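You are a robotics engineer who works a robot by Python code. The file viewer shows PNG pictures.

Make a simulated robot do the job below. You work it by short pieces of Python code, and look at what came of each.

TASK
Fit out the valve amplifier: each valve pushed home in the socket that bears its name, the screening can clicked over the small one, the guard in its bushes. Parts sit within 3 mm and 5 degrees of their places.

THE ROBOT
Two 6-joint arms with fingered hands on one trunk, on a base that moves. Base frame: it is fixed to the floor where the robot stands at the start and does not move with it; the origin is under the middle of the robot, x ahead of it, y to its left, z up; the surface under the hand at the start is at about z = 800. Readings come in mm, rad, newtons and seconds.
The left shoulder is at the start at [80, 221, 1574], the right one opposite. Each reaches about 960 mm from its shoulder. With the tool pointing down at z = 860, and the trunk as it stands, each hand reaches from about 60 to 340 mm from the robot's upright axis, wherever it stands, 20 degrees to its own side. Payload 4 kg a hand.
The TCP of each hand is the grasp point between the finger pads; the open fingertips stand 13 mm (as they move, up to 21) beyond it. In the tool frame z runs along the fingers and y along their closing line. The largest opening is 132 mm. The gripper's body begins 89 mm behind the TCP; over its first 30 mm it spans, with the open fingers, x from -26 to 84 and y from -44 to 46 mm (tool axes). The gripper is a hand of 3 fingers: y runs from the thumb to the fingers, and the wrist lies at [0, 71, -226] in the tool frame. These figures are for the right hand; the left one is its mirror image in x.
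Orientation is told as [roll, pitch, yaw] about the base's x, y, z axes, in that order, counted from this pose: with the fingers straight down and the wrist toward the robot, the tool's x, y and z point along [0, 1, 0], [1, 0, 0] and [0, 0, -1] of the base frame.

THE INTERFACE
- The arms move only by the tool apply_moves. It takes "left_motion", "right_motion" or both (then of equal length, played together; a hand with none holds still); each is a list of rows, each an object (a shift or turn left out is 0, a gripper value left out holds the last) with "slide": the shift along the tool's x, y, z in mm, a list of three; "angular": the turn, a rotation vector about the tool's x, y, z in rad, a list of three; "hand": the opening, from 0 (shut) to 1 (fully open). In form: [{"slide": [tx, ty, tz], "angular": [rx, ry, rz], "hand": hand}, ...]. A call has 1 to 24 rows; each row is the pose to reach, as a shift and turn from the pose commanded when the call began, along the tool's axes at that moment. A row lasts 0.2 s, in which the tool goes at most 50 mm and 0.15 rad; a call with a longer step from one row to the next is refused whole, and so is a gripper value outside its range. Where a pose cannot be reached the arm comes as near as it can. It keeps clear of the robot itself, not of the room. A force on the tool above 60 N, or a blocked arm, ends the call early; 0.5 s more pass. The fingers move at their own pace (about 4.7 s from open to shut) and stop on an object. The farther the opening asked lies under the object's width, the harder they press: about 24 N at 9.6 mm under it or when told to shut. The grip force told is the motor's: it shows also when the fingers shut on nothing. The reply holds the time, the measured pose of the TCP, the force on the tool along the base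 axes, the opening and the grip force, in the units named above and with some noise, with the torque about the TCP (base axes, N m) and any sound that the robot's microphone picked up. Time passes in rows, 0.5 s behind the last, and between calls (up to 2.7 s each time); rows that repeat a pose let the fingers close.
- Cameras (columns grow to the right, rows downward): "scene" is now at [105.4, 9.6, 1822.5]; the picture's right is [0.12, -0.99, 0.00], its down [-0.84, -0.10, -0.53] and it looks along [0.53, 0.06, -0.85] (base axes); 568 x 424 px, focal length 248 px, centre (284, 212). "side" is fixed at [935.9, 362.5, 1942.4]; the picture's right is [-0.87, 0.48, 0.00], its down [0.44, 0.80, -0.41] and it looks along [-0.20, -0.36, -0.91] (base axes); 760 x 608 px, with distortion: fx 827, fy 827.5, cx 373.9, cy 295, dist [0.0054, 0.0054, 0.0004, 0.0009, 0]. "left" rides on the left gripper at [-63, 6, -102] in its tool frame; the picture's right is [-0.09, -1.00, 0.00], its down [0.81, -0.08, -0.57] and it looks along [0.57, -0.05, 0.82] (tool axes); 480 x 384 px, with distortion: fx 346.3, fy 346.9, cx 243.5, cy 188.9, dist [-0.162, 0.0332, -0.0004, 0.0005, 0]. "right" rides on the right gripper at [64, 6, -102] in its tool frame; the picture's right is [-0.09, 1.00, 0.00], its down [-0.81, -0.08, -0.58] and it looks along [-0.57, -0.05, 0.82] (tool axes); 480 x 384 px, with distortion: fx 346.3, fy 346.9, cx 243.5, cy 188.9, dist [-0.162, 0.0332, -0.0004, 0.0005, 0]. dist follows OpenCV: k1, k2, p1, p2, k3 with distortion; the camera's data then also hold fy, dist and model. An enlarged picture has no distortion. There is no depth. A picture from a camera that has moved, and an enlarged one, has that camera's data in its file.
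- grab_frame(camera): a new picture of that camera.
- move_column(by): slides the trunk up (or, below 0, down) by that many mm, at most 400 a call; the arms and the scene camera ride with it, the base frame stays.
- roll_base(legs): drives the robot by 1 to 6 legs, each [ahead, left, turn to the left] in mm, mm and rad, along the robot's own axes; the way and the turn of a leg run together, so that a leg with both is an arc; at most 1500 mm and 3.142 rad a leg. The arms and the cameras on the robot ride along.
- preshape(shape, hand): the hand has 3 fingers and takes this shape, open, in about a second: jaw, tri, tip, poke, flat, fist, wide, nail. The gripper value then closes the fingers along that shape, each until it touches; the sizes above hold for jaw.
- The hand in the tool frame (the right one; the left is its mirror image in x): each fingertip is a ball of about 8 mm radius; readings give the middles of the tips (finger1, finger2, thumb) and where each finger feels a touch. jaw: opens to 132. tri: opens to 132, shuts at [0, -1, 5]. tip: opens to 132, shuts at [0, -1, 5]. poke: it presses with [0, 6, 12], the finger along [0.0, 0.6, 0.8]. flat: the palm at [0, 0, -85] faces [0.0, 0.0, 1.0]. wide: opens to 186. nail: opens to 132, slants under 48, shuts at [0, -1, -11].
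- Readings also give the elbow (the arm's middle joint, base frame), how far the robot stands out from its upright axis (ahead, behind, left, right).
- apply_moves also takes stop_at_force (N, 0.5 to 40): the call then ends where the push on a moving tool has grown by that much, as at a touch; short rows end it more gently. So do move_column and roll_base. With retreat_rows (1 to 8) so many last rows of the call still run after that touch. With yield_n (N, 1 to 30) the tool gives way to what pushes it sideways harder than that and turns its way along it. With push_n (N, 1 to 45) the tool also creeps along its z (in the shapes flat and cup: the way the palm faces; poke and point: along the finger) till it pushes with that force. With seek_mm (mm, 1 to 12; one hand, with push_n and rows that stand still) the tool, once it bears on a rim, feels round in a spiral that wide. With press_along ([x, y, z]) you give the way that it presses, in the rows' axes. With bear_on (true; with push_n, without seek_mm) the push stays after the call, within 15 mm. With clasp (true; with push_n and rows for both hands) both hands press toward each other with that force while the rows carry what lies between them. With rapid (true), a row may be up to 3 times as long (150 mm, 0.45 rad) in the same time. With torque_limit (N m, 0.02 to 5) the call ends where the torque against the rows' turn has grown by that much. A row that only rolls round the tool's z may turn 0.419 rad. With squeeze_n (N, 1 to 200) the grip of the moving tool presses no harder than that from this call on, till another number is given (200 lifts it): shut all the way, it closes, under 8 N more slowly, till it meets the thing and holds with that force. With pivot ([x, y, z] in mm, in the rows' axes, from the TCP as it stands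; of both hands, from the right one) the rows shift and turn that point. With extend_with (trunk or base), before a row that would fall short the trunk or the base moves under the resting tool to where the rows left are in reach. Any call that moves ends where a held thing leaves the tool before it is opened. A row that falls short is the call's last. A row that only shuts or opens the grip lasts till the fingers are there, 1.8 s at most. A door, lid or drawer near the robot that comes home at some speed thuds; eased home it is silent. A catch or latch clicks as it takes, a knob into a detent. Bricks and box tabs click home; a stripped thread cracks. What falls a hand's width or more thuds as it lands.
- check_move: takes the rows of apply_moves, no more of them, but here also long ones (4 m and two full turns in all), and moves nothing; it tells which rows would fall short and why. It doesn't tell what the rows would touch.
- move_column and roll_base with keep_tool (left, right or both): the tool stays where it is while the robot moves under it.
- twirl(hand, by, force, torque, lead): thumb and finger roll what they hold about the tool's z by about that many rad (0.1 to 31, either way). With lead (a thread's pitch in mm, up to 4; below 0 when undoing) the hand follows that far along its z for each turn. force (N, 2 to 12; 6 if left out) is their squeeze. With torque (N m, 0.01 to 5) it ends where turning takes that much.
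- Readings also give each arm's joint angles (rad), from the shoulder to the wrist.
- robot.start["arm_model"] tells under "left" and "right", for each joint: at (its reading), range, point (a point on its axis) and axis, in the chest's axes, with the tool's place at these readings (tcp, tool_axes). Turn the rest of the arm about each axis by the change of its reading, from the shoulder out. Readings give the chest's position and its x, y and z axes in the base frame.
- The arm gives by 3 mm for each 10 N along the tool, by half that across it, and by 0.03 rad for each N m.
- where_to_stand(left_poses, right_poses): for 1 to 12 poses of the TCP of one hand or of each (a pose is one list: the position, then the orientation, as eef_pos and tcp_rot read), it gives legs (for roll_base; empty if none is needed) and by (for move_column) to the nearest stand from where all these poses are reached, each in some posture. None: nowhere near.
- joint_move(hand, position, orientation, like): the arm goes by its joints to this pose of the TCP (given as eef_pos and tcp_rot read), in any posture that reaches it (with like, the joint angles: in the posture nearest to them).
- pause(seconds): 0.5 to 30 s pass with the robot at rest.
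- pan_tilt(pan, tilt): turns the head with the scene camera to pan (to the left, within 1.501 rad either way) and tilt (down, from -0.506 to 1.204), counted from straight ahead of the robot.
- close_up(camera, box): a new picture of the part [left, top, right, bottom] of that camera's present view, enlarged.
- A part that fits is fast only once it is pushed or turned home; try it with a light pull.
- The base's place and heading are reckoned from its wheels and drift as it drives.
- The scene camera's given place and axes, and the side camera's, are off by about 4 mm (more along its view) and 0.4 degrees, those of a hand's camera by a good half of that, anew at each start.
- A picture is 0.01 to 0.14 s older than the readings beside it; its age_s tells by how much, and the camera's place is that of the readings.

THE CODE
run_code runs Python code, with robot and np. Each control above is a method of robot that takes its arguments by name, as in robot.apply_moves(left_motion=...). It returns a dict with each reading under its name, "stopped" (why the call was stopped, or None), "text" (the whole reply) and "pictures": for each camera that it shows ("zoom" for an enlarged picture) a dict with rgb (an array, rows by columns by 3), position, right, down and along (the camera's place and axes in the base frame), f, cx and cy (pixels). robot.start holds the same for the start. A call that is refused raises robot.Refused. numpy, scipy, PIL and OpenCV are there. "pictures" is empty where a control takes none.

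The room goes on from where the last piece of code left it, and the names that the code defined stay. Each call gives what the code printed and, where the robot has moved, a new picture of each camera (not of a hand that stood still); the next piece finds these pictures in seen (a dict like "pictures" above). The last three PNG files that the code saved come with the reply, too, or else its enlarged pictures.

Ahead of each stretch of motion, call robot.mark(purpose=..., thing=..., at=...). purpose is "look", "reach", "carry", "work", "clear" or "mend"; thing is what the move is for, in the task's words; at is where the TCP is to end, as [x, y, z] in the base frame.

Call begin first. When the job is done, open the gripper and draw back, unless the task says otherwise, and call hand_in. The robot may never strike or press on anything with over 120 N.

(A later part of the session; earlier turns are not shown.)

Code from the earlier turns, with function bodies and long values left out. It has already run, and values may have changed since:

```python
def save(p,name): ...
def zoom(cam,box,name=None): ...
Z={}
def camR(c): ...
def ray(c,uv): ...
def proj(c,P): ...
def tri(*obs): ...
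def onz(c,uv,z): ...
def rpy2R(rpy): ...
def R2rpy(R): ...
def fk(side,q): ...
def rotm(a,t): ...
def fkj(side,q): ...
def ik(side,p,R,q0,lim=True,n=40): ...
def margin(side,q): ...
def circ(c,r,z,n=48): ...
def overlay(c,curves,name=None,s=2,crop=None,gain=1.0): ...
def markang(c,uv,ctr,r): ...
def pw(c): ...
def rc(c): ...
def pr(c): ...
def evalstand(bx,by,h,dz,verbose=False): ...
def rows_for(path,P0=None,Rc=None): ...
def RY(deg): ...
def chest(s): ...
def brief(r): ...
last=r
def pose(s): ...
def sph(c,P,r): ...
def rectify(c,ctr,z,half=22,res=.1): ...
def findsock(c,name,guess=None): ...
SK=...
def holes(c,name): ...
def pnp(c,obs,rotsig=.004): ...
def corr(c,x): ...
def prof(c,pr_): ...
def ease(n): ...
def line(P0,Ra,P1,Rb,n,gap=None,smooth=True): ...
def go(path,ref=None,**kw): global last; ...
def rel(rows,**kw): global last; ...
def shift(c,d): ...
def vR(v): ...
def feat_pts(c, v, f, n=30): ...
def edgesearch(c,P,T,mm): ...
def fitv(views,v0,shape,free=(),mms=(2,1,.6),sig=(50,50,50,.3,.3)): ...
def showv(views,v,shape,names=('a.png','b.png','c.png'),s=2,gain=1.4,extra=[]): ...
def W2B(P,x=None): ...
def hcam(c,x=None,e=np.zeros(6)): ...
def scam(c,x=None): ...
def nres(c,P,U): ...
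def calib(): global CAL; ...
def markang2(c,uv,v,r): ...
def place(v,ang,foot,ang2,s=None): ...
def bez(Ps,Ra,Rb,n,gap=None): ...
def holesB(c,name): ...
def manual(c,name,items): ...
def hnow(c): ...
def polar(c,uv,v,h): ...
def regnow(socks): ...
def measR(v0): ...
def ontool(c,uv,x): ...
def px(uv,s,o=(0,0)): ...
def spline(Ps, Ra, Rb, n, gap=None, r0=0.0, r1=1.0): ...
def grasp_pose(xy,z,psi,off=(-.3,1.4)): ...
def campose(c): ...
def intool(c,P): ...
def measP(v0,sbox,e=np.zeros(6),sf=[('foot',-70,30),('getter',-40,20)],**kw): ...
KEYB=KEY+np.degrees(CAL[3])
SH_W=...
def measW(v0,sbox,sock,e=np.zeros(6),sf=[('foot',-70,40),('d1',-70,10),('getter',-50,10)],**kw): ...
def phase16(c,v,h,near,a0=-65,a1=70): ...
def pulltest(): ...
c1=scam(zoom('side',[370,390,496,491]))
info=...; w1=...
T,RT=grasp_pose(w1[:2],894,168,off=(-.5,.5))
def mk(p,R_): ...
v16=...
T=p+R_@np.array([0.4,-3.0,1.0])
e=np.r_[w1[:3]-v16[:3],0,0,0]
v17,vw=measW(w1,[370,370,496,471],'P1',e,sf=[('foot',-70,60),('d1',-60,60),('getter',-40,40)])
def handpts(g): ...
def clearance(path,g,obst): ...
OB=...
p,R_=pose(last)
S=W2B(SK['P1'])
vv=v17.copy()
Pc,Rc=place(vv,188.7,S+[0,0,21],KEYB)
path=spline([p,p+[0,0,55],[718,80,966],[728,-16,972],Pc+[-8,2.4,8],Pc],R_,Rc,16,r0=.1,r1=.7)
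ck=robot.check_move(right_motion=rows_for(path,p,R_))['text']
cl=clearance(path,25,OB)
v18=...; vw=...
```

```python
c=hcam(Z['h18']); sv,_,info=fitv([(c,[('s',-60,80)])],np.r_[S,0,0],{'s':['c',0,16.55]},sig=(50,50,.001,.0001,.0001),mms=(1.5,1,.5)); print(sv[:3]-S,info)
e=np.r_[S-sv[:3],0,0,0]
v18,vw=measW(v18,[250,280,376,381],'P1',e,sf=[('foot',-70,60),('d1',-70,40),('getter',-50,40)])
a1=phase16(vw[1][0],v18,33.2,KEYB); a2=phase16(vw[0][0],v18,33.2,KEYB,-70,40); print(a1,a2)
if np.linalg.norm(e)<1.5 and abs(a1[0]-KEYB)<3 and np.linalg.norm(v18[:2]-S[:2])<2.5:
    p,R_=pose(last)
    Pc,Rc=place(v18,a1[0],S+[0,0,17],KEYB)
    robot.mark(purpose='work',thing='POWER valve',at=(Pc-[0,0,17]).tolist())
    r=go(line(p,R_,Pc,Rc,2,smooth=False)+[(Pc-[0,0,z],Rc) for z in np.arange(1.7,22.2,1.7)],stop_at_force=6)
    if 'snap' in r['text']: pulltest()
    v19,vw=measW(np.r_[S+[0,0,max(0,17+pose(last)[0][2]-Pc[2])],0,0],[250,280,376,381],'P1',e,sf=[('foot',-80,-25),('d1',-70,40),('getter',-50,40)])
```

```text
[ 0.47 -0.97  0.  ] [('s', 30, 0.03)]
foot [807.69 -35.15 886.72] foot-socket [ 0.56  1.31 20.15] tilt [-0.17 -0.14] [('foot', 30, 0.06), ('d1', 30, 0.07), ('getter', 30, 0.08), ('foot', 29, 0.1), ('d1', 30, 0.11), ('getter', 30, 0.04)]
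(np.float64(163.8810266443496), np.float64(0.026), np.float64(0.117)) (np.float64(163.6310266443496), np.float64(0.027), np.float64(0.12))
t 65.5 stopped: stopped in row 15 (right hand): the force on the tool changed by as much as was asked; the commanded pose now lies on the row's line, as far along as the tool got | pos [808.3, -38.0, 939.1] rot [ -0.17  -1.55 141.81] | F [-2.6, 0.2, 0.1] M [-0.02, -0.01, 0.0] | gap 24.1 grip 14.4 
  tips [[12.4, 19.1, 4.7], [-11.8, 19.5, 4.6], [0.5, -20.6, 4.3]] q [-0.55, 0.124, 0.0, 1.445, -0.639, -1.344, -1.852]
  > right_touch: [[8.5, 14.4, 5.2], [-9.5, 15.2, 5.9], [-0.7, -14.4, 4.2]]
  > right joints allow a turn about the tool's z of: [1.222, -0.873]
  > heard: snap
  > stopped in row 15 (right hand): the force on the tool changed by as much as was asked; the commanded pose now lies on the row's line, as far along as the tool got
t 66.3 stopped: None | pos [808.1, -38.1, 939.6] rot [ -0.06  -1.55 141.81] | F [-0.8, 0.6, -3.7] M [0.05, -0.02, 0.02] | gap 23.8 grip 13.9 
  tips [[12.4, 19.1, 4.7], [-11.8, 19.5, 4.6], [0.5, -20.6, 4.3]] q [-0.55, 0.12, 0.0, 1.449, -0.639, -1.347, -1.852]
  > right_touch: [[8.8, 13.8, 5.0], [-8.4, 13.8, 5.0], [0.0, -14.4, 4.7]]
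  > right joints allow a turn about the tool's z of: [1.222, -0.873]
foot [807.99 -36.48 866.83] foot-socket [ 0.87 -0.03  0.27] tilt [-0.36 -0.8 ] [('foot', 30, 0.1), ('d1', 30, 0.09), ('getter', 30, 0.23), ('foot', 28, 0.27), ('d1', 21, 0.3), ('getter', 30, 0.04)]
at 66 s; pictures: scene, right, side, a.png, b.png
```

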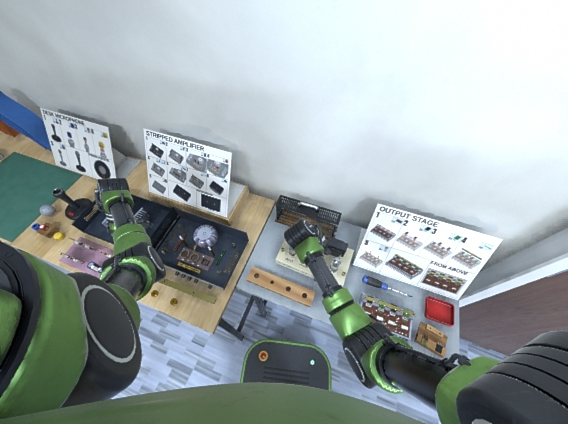

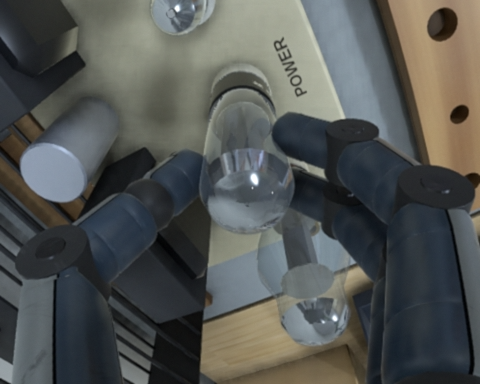

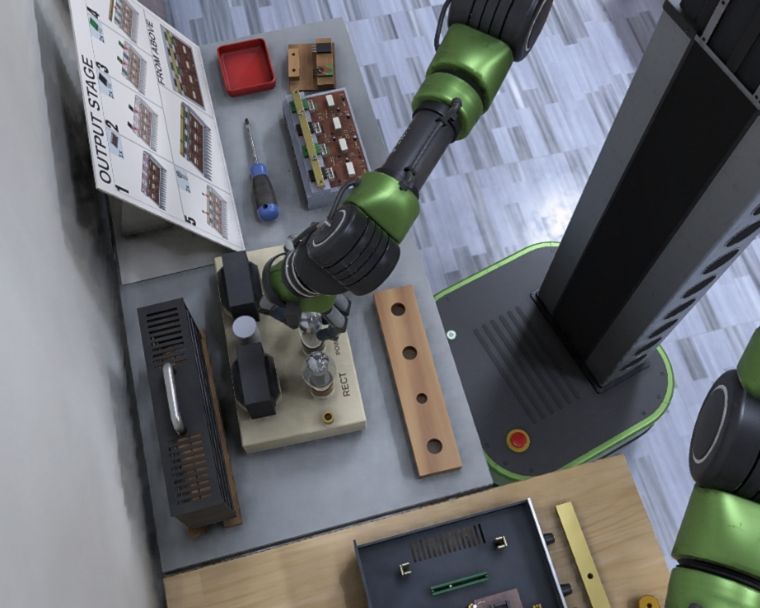

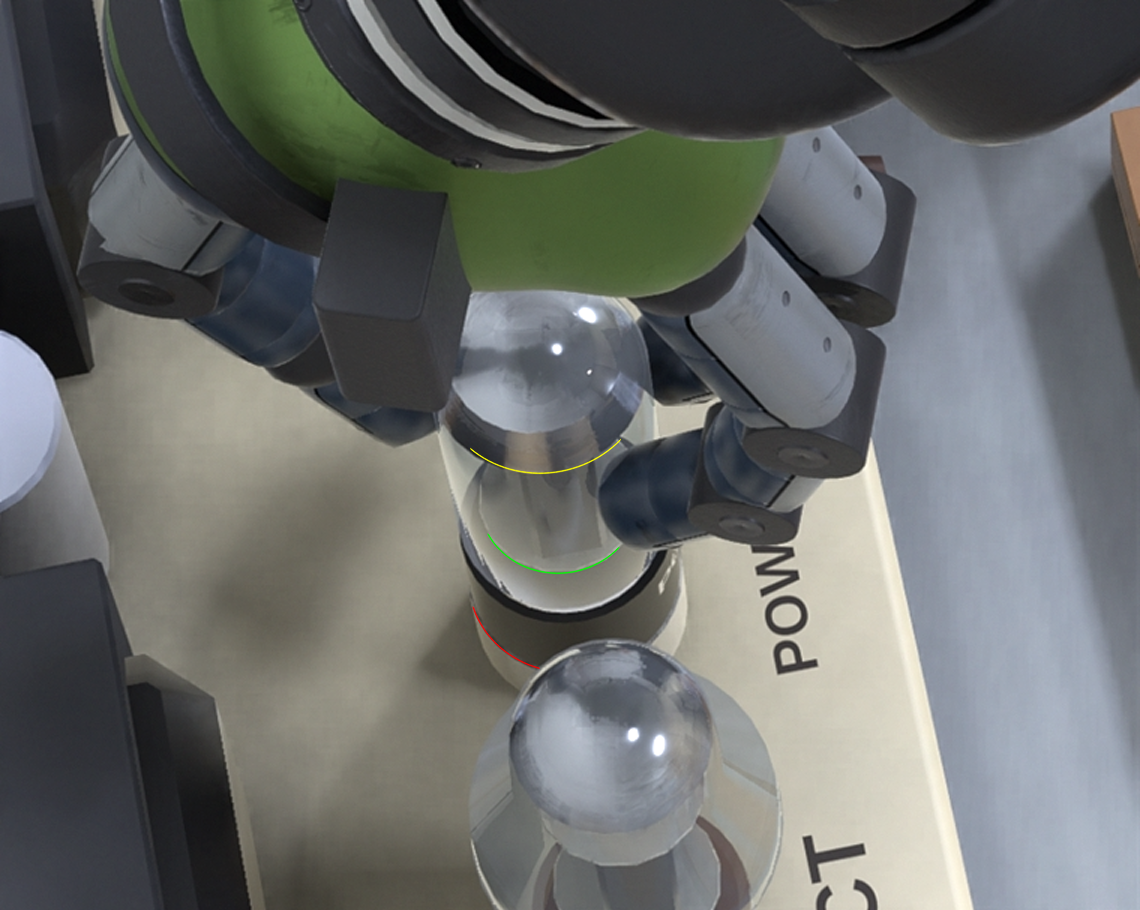

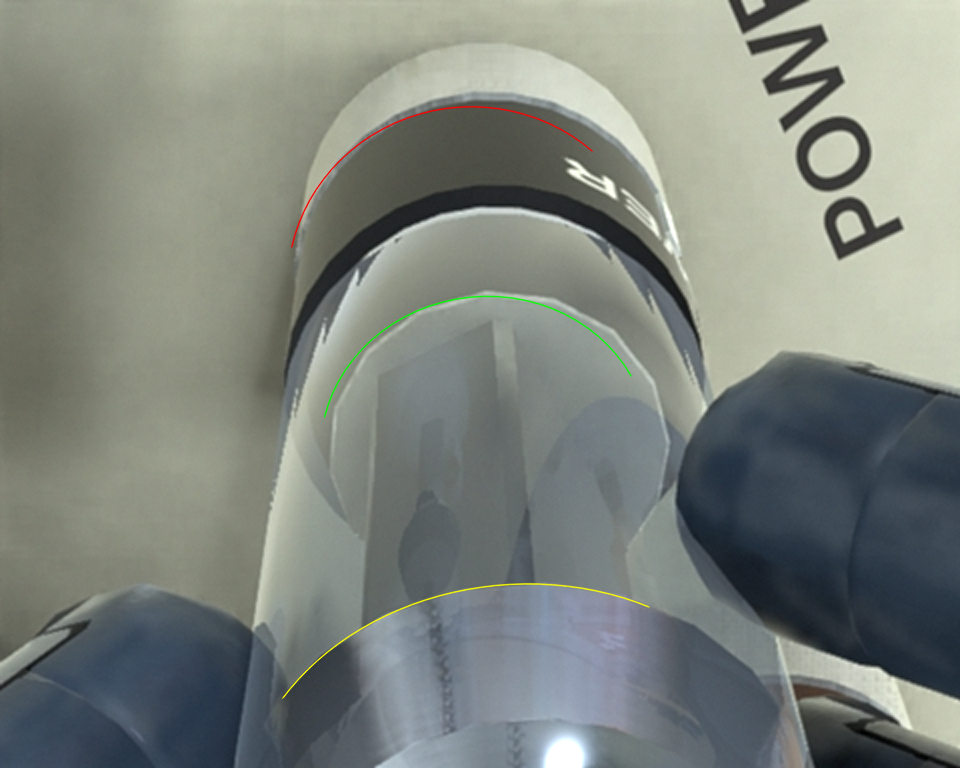

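```python
cs=scam(Z['sd_can']); ch=hcam(Z['h12can'])
SH_C={'foot':['c',-62,14.8],'top':['c',0,14],'hole':['c',0,5],'l':['l',0,14.8],'r':['r',0,14.8]}
c0=np.r_[W2B([662.7,-132.3,860.8]),0,0]
views=[(cs,[('hole',-180,180)]),(ch,[('hole',-180,180)])]
c0,SH_C,info=fitv(views,c0,SH_C,free=[('hole',2)],sig=(50,50,50,.0001,.0001),mms=(2.5,1.5,.6,.4)); print(c0,SH_C,info)
views=[(cs,[('hole',-180,180),('top',-70,70),('foot',-60,60),('l',-55,-5),('r',-55,-5)]),(ch,[('hole',-180,180),('top',-70,70),('foot',-60,60),('l',-55,-5),('r',-55,-5)])]
c0,SH_C,info=fitv(views,c0,SH_C,free=[('hole',2),('top',2),('foot',1),('l',2),('r',2)],sig=(50,50,50,.1,.1),mms=(1.5,.8,.5,.4)); print(c0[:3],np.degrees(c0[3:]),SH_C,info)
showv(views,c0,SH_C,gain=1.2)
print(tri((ch,(299,55)),(shift(Z['sc_can'],c0[:3]-onz(Z['sc_can'],(273,222),c0[2])),(255,341))))
```

```text
[ 658.38 -132.13  864.88    0.     -0.  ] {'foot': ['c', -62, 14.8], 'top': ['c', 0, 14], 'hole': ['c', 0, np.float64(4.838859104726109)], 'l': ['l', 0, 14.8], 'r': ['r', 0, 14.8]} [('hole', 30, 0.05), ('hole', 30, 0.13)]
[ 658.35 -132.07  864.88] [0.13 0.2 ] {'foot': ['c', np.float64(-61.02508980367819), 14.8], 'top': ['c', 0, np.float64(14.737400425251852)], 'hole': ['c', 0, np.float64(4.852022911674789)], 'l': ['l', 0, np.float64(15.919502148225126)], 'r': ['r', 0, np.float64(15.570647003140095)]} [('hole', 30, 0.11), ('top', 30, 0.07), ('foot', 30, 0.18), ('l', 30, 0.04), ('r', 30, 0.14), ('hole', 30, 0.1), ('top', 30, 0.2), ('foot', 30, 0.19), ('l', 30, 0.04), ('r', 29, 0.09)]
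(array([ 642.17, -137.56,  798.17]), array([0.24, 0.24]))
at 66 s; pictures: a.png, b.png
```

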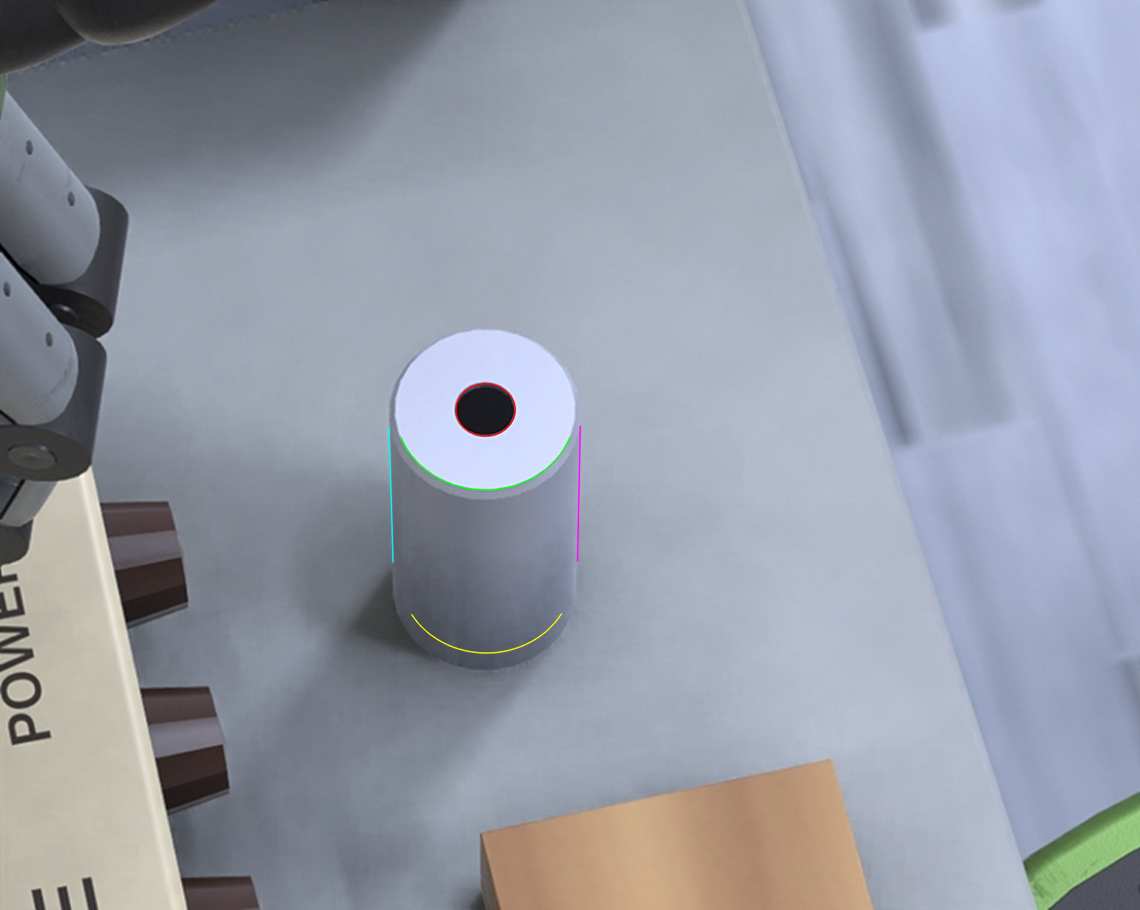

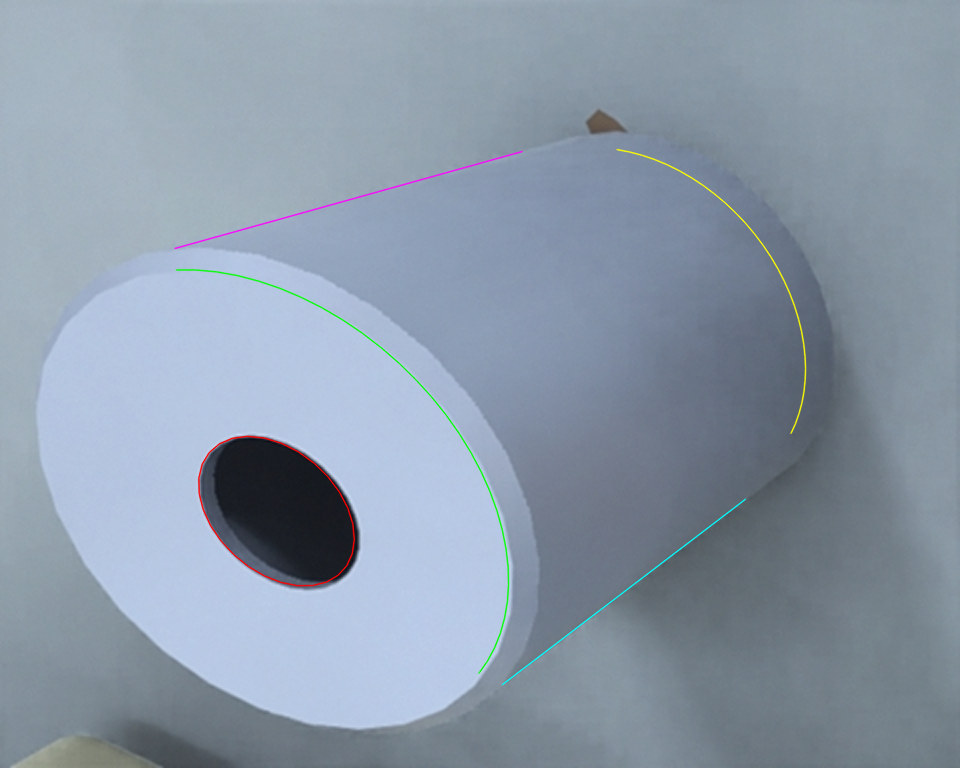

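```python
OB['P1']=(W2B(SK['P1']),16.5,964)
SH_C={'foot':['c',-65,15.7],'top':['c',0,14.75],'hole':['c',0,4.85],'l':['l',0,15.72],'r':['r',0,15.72]}
p,R_=pose(last); T,RT=grasp_pose(c0[:2],855,143,off=(-.5,1.5))
def mk(p,R_): return spline([p,[p[0],p[1],982],[p[0]-25,p[1]-5,995],[690,-110,965],[T[0],T[1],910],T],R_,RT,14,gap=52,r0=.15,r1=.85)
ck=robot.check_move(right_motion=rows_for(mk(p,R_),p,R_))['text']; print(ck); cl=clearance(mk(p,R_),48,OB); print(cl)
if 'every row' in ck and min(cl.values())>4:
    robot.mark(purpose='clear',thing='POWER valve',at=p.tolist())
    go([(p,R_,44)])
    robot.mark(purpose='reach',thing='screening can',at=T.tolist())
    go(mk(*pose(last)))
    ch=hcam(zoom('right',[165,80,335,216]))
    views=[(cs,[('hole',-180,180),('top',-70,70)]),(ch,[('hole',-180,180),('top',-70,70),('l',-60,-5),('r',-60,-5)])]
    c20,_,info=fitv(views[1:],c0,SH_C,sig=(50,50,1,.001,.001),mms=(2.5,1.5,.6,.4)); print(c20,info); showv(views[1:],c20,SH_C)
    Z['h20']=robot.grab_frame(camera='right')['pictures']['right']; print(intool(Z['h20'],c20[:3]+[0,0,-15]))
```

```text
every row is in reach
right fingertips at the last pose, as now bent (base frame): [[636.0, -130.0, 851.0], [650.0, -111.0, 851.0], [675.0, -145.0, 852.0]]
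{'RECTb': 16.4, 'RECTt': 23.9, 'P2': 18.7, 'PRE': 38.2, 'P1': 6.0}
t 68.3 stopped: None | pos [807.8, -37.5, 940.3] rot [ -0.23  -1.49 141.81] | F [-0.3, 1.2, 0.5] M [-0.03, -0.02, -0.01] | gap 43.0 grip 0.0 
  tips [[12.3, 30.0, 5.0], [-11.6, 30.3, 6.1], [0.1, -30.7, 4.8]] q [-0.55, 0.122, 0.0, 1.447, -0.639, -1.346, -1.852]
  > right_mean force: [-0.55, 0.22, -0.68]
  > right joints allow a turn about the tool's z of: [1.222, -0.873]
t 71.6 stopped: None | pos [658.3, -132.9, 856.2] rot [  0.    -0.17 142.84] | F [-0.2, -0.1, -0.2] M [-0.02, 0.0, 0.03] | gap 51.8 grip 0.1 
  tips [[12.2, 33.9, 5.1], [-12.2, 33.8, 6.4], [0.0, -34.7, 3.6]] q [-0.552, -0.3, 0.0, 1.618, -0.717, -1.138, -1.693]
  > right joints allow a turn about the tool's z of: [1.745, -0.873]
[ 658.82 -131.22  866.45    0.      0.  ] [('hole', 30, 0.09), ('top', 30, 0.09), ('l', 30, 0.07), ('r', 30, 0.08)]
[-2.33  0.44  5.06]
at 72 s; pictures: scene, right, side, a.png
```

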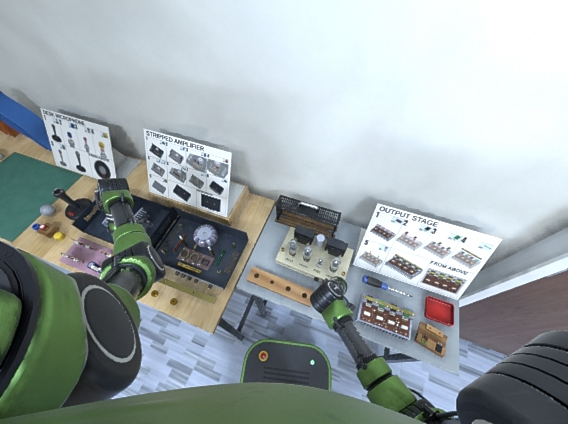

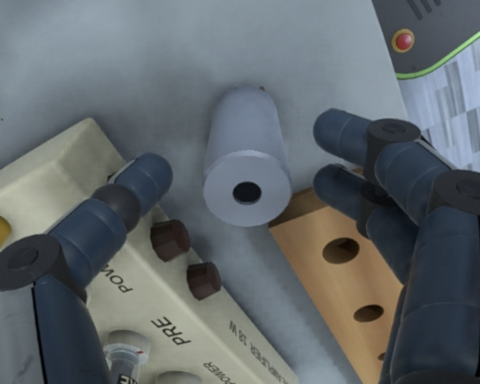

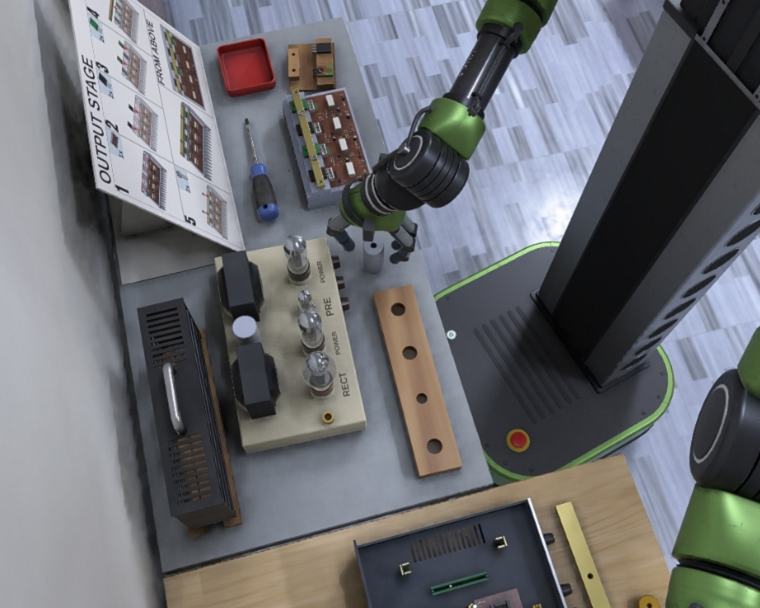

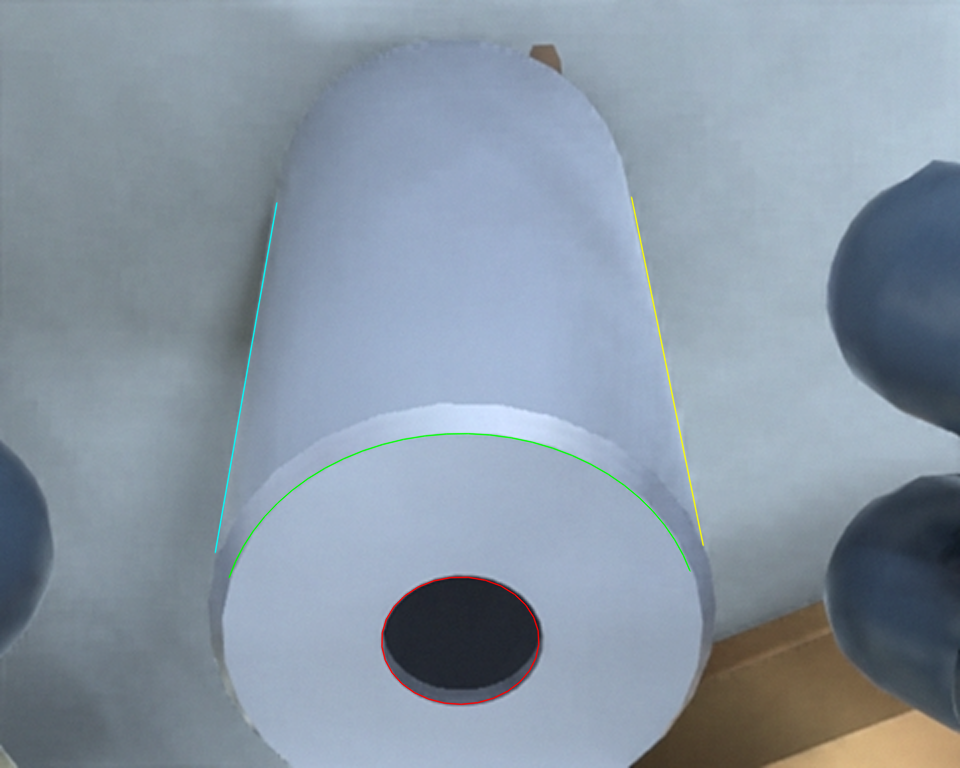

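```python
cs=scam(zoom('side',[310,195,436,296]))
views=[(cs,[('hole',-120,120),('top',-70,70),('foot',-60,60),('l',-60,-5),('r',-60,-5)]),(ch,[('hole',-180,180),('top',-70,70),('foot',-10,70),('l',-60,-5),('r',-60,-5)])]
c20,SH_C,info=fitv(views,c20,SH_C,free=[('foot',1)],sig=(50,50,10,.001,.001),mms=(1.5,.6,.4)); print(c20,info,SH_C)
HC=-SH_C['foot'][1]
SH_CF={'foot':['c',0,15.7],'top':['c',HC,14.75],'hole':['c',HC,4.85],'l':['l',0,15.72],'r':['r',0,15.72]}
p,R_=pose(last); T=p+R_@np.array([-1.8,-.2,0])
robot.mark(purpose='reach',thing='screening can',at=T.tolist())
go(line(p,R_,T,R_,2,gap=42)+[(T,R_,0)]*2,squeeze_n=14)
def measC(v0,sbox,e=np.zeros(6),sf=[('hole',-90,90),('top',-70,20),('foot',-60,20),('l',5,35)],hf=[('hole',-180,180),('top',-60,70),('foot',-10,70),('l',5,45),('r',5,40)],**kw):
    a=scam(zoom('side',sbox)); b=hcam(zoom('right',[165,75,335,211]),e=e)
    views=[(a,sf),(b,hf)]
    v,_,info=fitv([(a,sf[:1]),(b,hf[:1])],v0,SH_CF,mms=(3,2,1),sig=(50,50,3,.001,.001))
    v,_,info=fitv(views,v,SH_CF,mms=(2,1,.6,.4),**kw); print('foot',v[:3],'foot-socket',v[:3]-W2B(SK['PRE']),'tilt',np.degrees(v[3:]),info); showv(views,v,SH_CF,gain=1.2); return v,views
c21,vw=measC(c20-[0,0,HC,0,0],[310,195,436,296])
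```

```text
[ 658.88 -131.33  866.69    0.      0.  ] [('hole', 30, 0.02), ('top', 30, 0.05), ('foot', 30, 0.12), ('l', 30, 0.08), ('r', 30, 0.2), ('hole', 30, 0.14), ('top', 30, 0.15), ('foot', 30, 0.11), ('l', 30, 0.11), ('r', 30, 0.06)] {'foot': ['c', np.float64(-65.94167213262304), 15.7], 'top': ['c', 0, 14.75], 'hole': ['c', 0, 4.85], 'l': ['l', 0, 15.72], 'r': ['r', 0, 15.72]}
t 73.8 stopped: None | pos [659.1, -131.4, 856.8] rot [  0.    -0.17 142.84] | F [-0.2, -0.6, 0.3] M [-0.03, 0.0, 0.01] | gap 26.1 grip 14.4 
  tips [[11.7, 19.6, 5.8], [-12.8, 18.9, 4.5], [-0.2, -20.3, 3.0]] q [-0.555, -0.297, 0.0, 1.616, -0.717, -1.14, -1.691]
  > right_mean force: [-0.12, 0.26, -0.08]
  > right_touch: [[8.6, 15.6, 3.9], [-9.0, 14.2, 5.1], [1.3, -13.7, 2.7]]
  > right joints allow a turn about the tool's z of: [1.745, -0.873]
foot [ 658.87 -132.14  800.03] foot-socket [-131.72  -41.34  -62.03] tilt [-0.51 -0.8 ] [('hole', 30, 0.02), ('top', 30, 0.03), ('foot', 29, 0.27), ('l', 29, 0.29), ('hole', 26, 0.22), ('top', 28, 0.12), ('foot', 30, 0.02), ('l', 30, 0.25), ('r', 30, 0.22)]
at 74 s; pictures: scene, right, side, a.png, b.png
```

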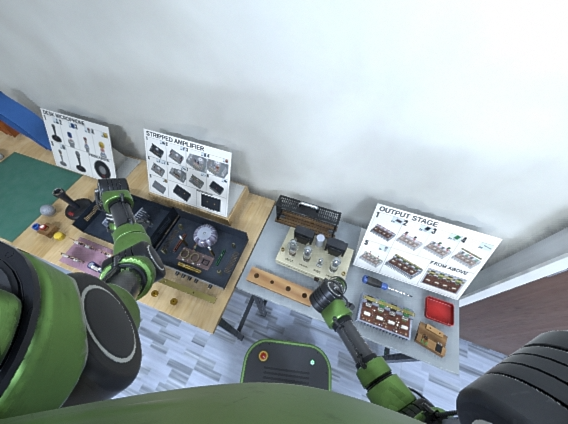

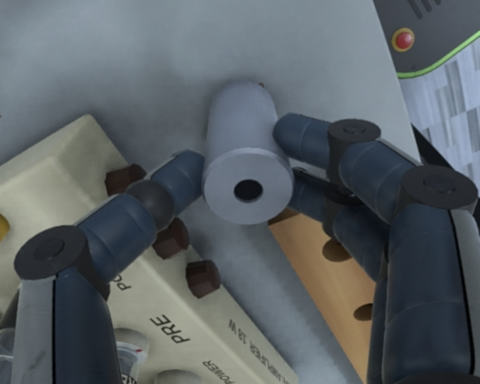

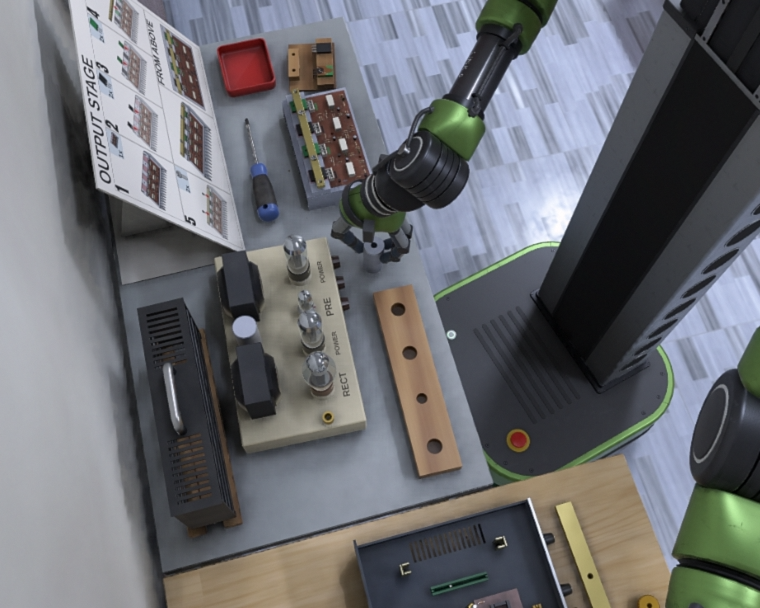

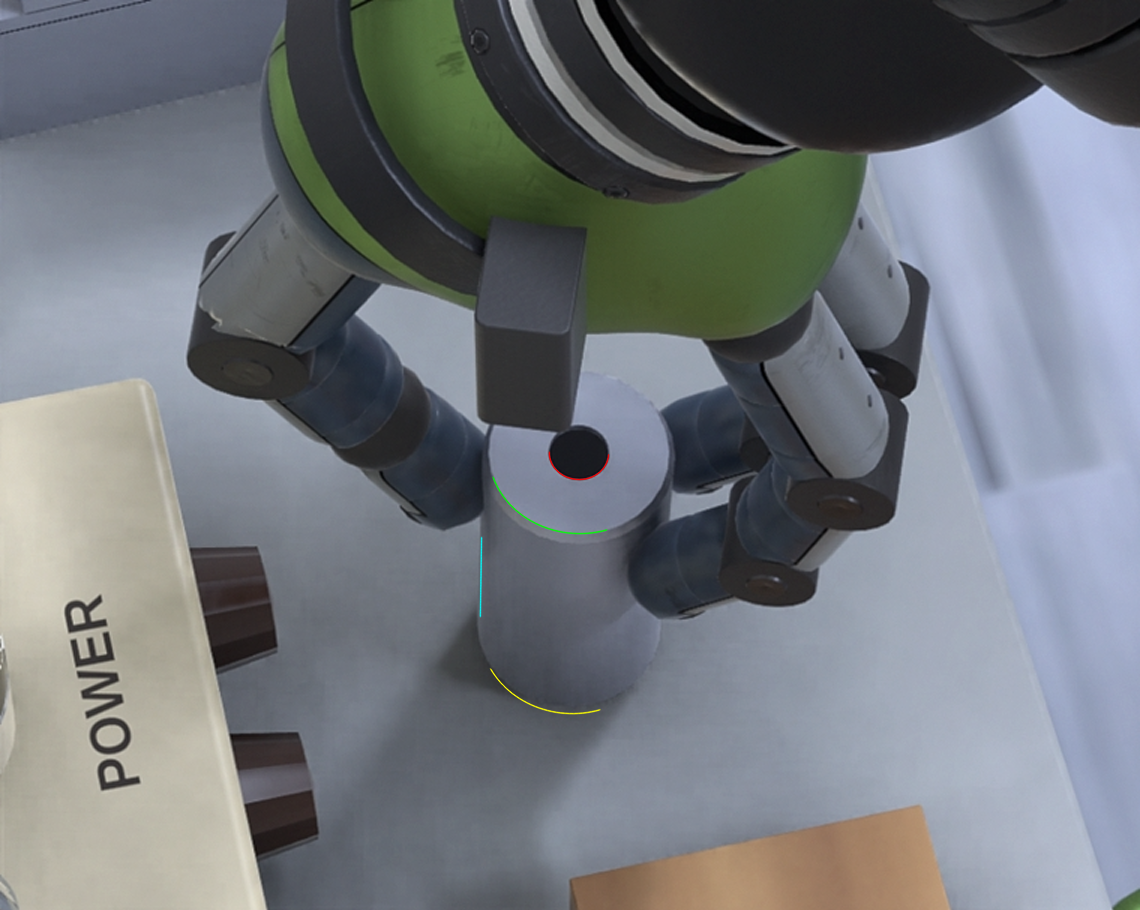

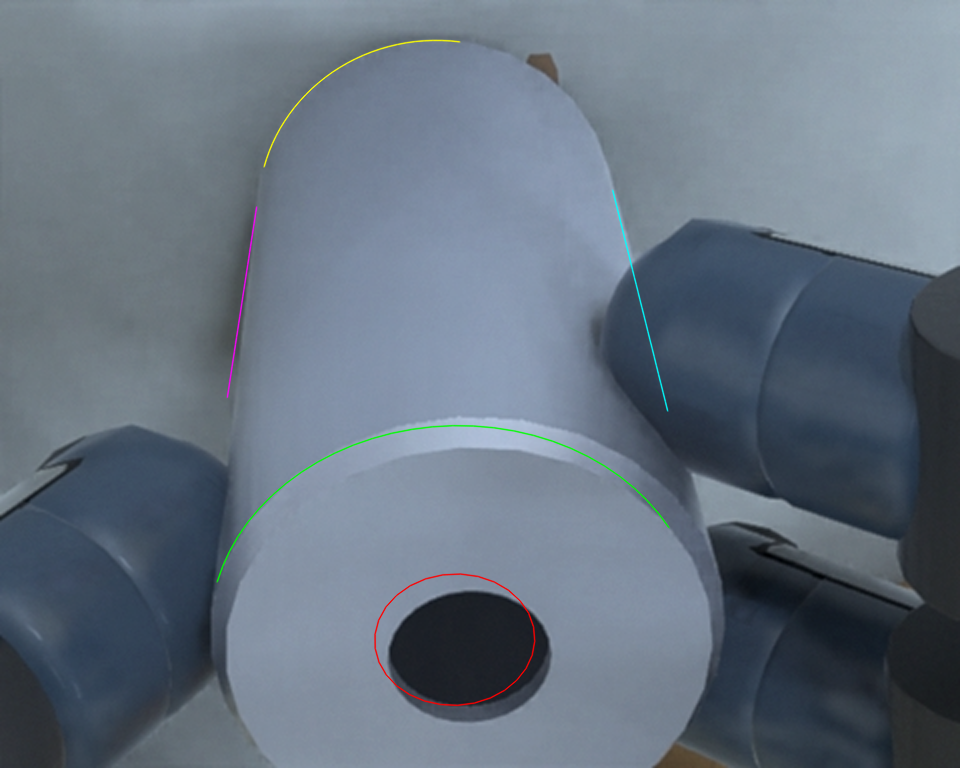

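```python
HF=[('hole',-95,95),('top',-60,70),('foot',-10,70),('l',3,18),('r',5,45)]
c21,vw=measC(c20-[0,0,HC,0,0],[310,195,436,296],hf=HF)
p,R_=pose(last); S=W2B(SK['PRE'])
Pc,Rc=place(c21,0,[S[0],S[1],926],0); print(Pc,np.degrees(R2rpy(Rc)))
path=spline([p,p+[0,0,60],[690,-85,975],[750,-78,992],Pc+[-4,1,8],Pc],R_,Rc,14,r0=.1,r1=.7)
ck=robot.check_move(right_motion=rows_for(path,p,R_))['text']; print(ck); cl=clearance(path,26,OB); print(cl)
print({k:round(min(np.linalg.norm(w[0][:2]-OB[k][0][:2]) for w in path)-32,1) for k in ('P1','P2')})
if 'every row' in ck and min(cl.values())>6 and np.abs(c21[3:]).max()<.05:
    robot.mark(purpose='carry',thing='screening can',at=Pc.tolist())
    go(path)
    c22,vw=measC(np.r_[S[0],S[1],926,0,0]+np.r_[pose(last)[0]-Pc,0,0]/2,[240,220,366,321],hf=HF)
    Z['h22']=zoom('right',[170,0,300,104],'c.png')
```

```text
foot [ 658.48 -132.4   801.18] foot-socket [-132.11  -41.6   -60.88] tilt [-1.15 -0.27] [('hole', 30, 0.03), ('top', 30, 0.02), ('foot', 30, 0.26), ('l', 28, 0.39), ('hole', 21, 0.38), ('top', 28, 0.28), ('foot', 30, 0.03), ('l', 30, 0.07), ('r', 30, 0.18)]
[791.47 -90.92 981.62] [ -0.76  -1.08 142.85]
every row is in reach
right fingertips at the last pose, as now bent (base frame): [[770.0, -89.0, 976.0], [784.0, -70.0, 977.0], [808.0, -103.0, 977.0]]
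{'RECTb': 77.9, 'RECTt': 75.9, 'P2': 30.4, 'PRE': 51.2, 'P1': 19.1}
{'P1': np.float64(24.7), 'P2': np.float64(25.8)}
t 77.1 stopped: None | pos [791.2, -91.9, 981.5] rot [ -0.52  -1.26 142.78] | F [0.4, 0.5, -0.1] M [0.02, -0.02, 0.02] | gap 25.4 grip 14.3 
  tips [[11.7, 19.6, 5.8], [-12.8, 18.9, 4.5], [-0.2, -20.3, 3.0]] q [-0.452, 0.003, 0.0, 1.707, -0.597, -1.388, -2.026]
  > right_touch: [[7.9, 15.3, 5.3], [-9.2, 13.8, 4.9], [0.9, -14.6, 2.9]]
  > right joints allow a turn about the tool's z of: [1.047, -0.698]
foot [790.98 -90.65 926.6 ] foot-socket [ 0.4   0.15 64.54] tilt [-0.37  0.02] [('hole', 30, 0.06), ('top', 30, 0.07), ('foot', 30, 0.06), ('l', 30, 0.23), ('hole', 30, 0.14), ('top', 30, 0.1), ('foot', 30, 0.03), ('l', 30, 0.06), ('r', 30, 0.02)]
at 77 s; pictures: scene, right, side, a.png, b.png, c.png
```

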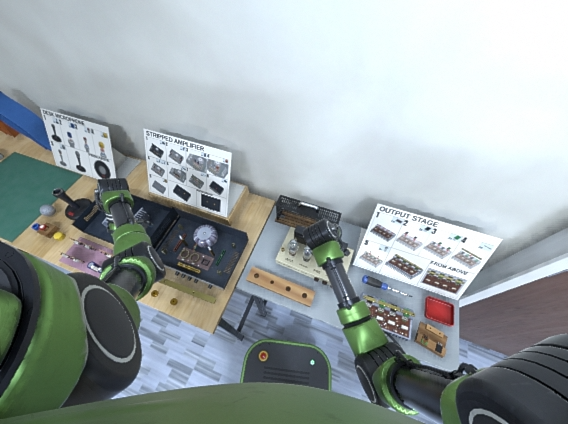

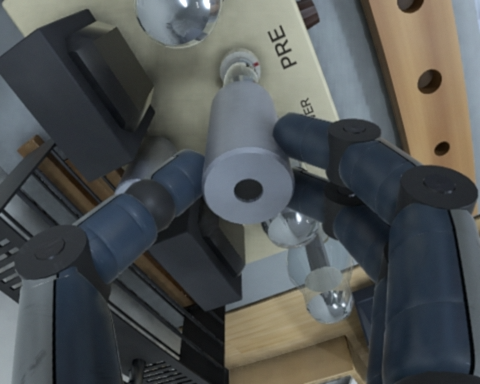

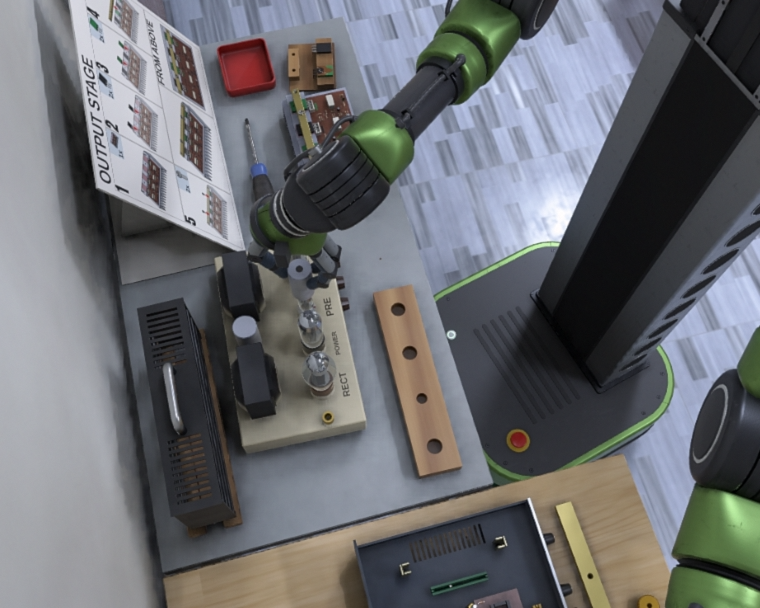

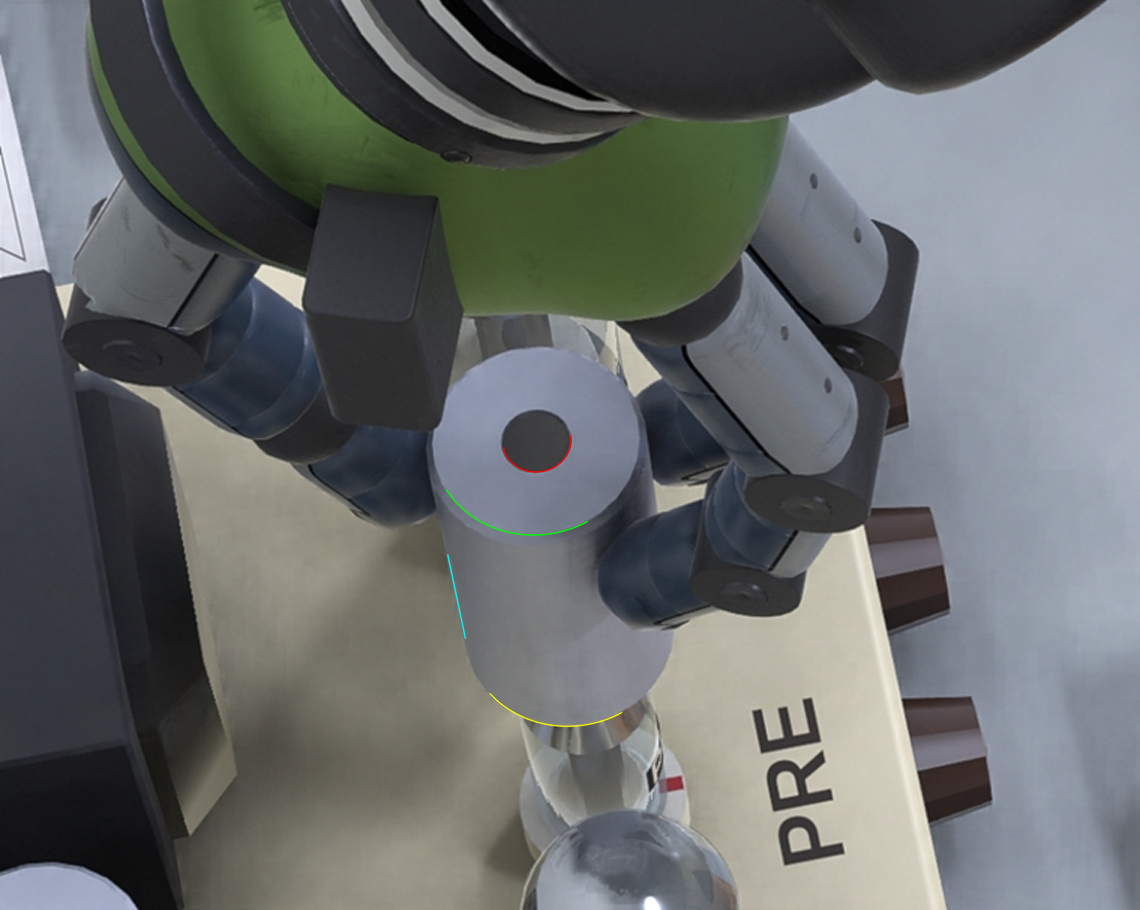

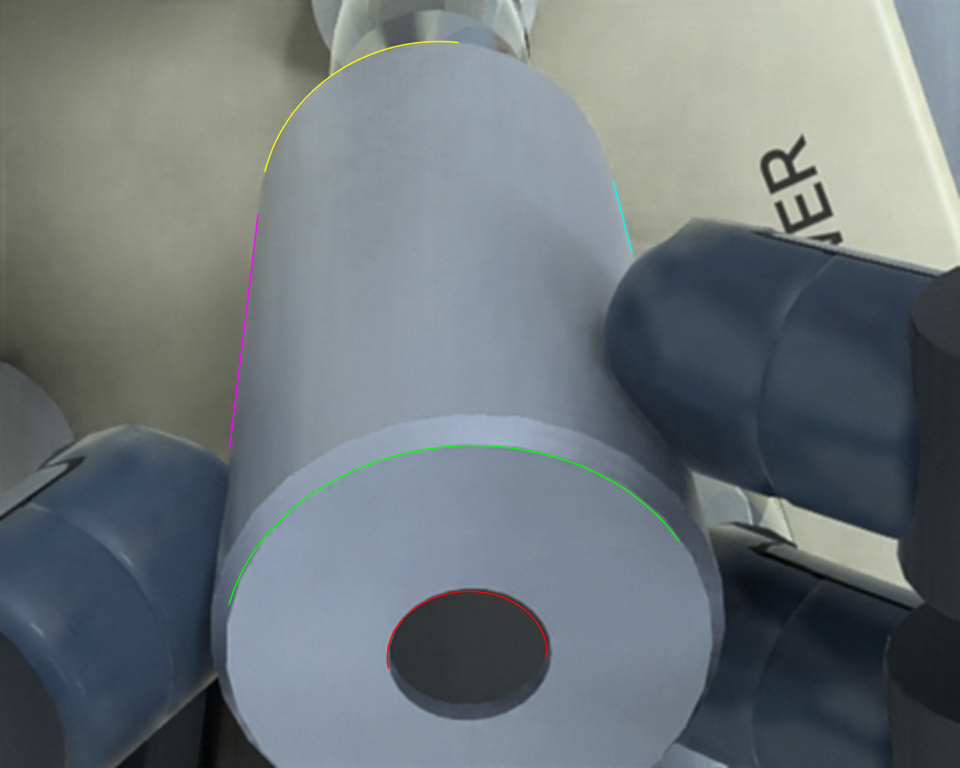

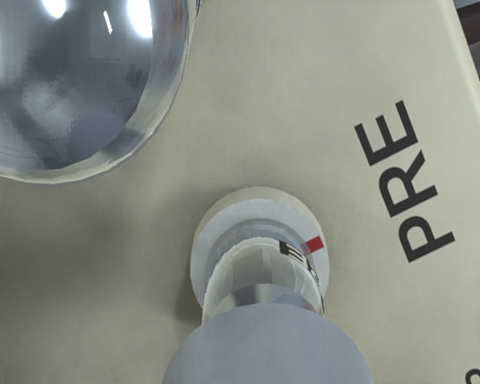

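```python
p,R_=pose(last)
Pc,Rc=place(c22,0,[S[0],S[1],867.5],0)
path=line(p,R_,Pc,Rc,12,smooth=False); print(clearance(path+[(Pc-[0,0,13],Rc)],26,OB))
robot.mark(purpose='carry',thing='screening can',at=Pc.tolist())
go(path,stop_at_force=3)
c=hcam(zoom('right',[190,50,290,130])); save(c,'c.png')
c23,vw=measC(np.r_[S[0],S[1],867.5,0,0]+np.r_[pose(last)[0]-Pc,0,0]/2,[240,240,366,341],hf=HF,sf=[('hole',-90,90),('top',-70,40),('l',15,45)])
```

```text
{'RECTb': 67.8, 'RECTt': 74.4, 'P2': 26.5, 'PRE': 1.0, 'P1': 16.9}
t 80.1 stopped: None | pos [791.1, -92.2, 920.9] rot [ -1.2   -1.26 142.78] | F [1.0, 0.8, 0.4] M [0.0, -0.01, -0.03] | gap 25.4 grip 14.3 
  tips [[11.7, 19.6, 5.8], [-12.8, 18.9, 4.5], [-0.2, -20.3, 3.0]] q [-0.447, 0.007, 0.0, 1.531, -0.62, -1.232, -1.922]
  > right_touch: [[7.9, 15.6, 4.7], [-9.3, 14.2, 5.4], [0.4, -14.2, 3.2]]
  > right joints allow a turn about the tool's z of: [1.396, -0.698]
foot [791.71 -92.28 866.02] foot-socket [ 1.12 -1.48  3.96] tilt [-0.6  -0.54] [('hole', 30, 0.14), ('top', 30, 0.04), ('l', 30, 0.26), ('hole', 30, 0.22), ('top', 30, 0.19), ('foot', 30, 0.09), ('l', 30, 0.02), ('r', 30, 0.4)]
at 80 s; pictures: scene, right, side, c.png, a.png, b.png
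```

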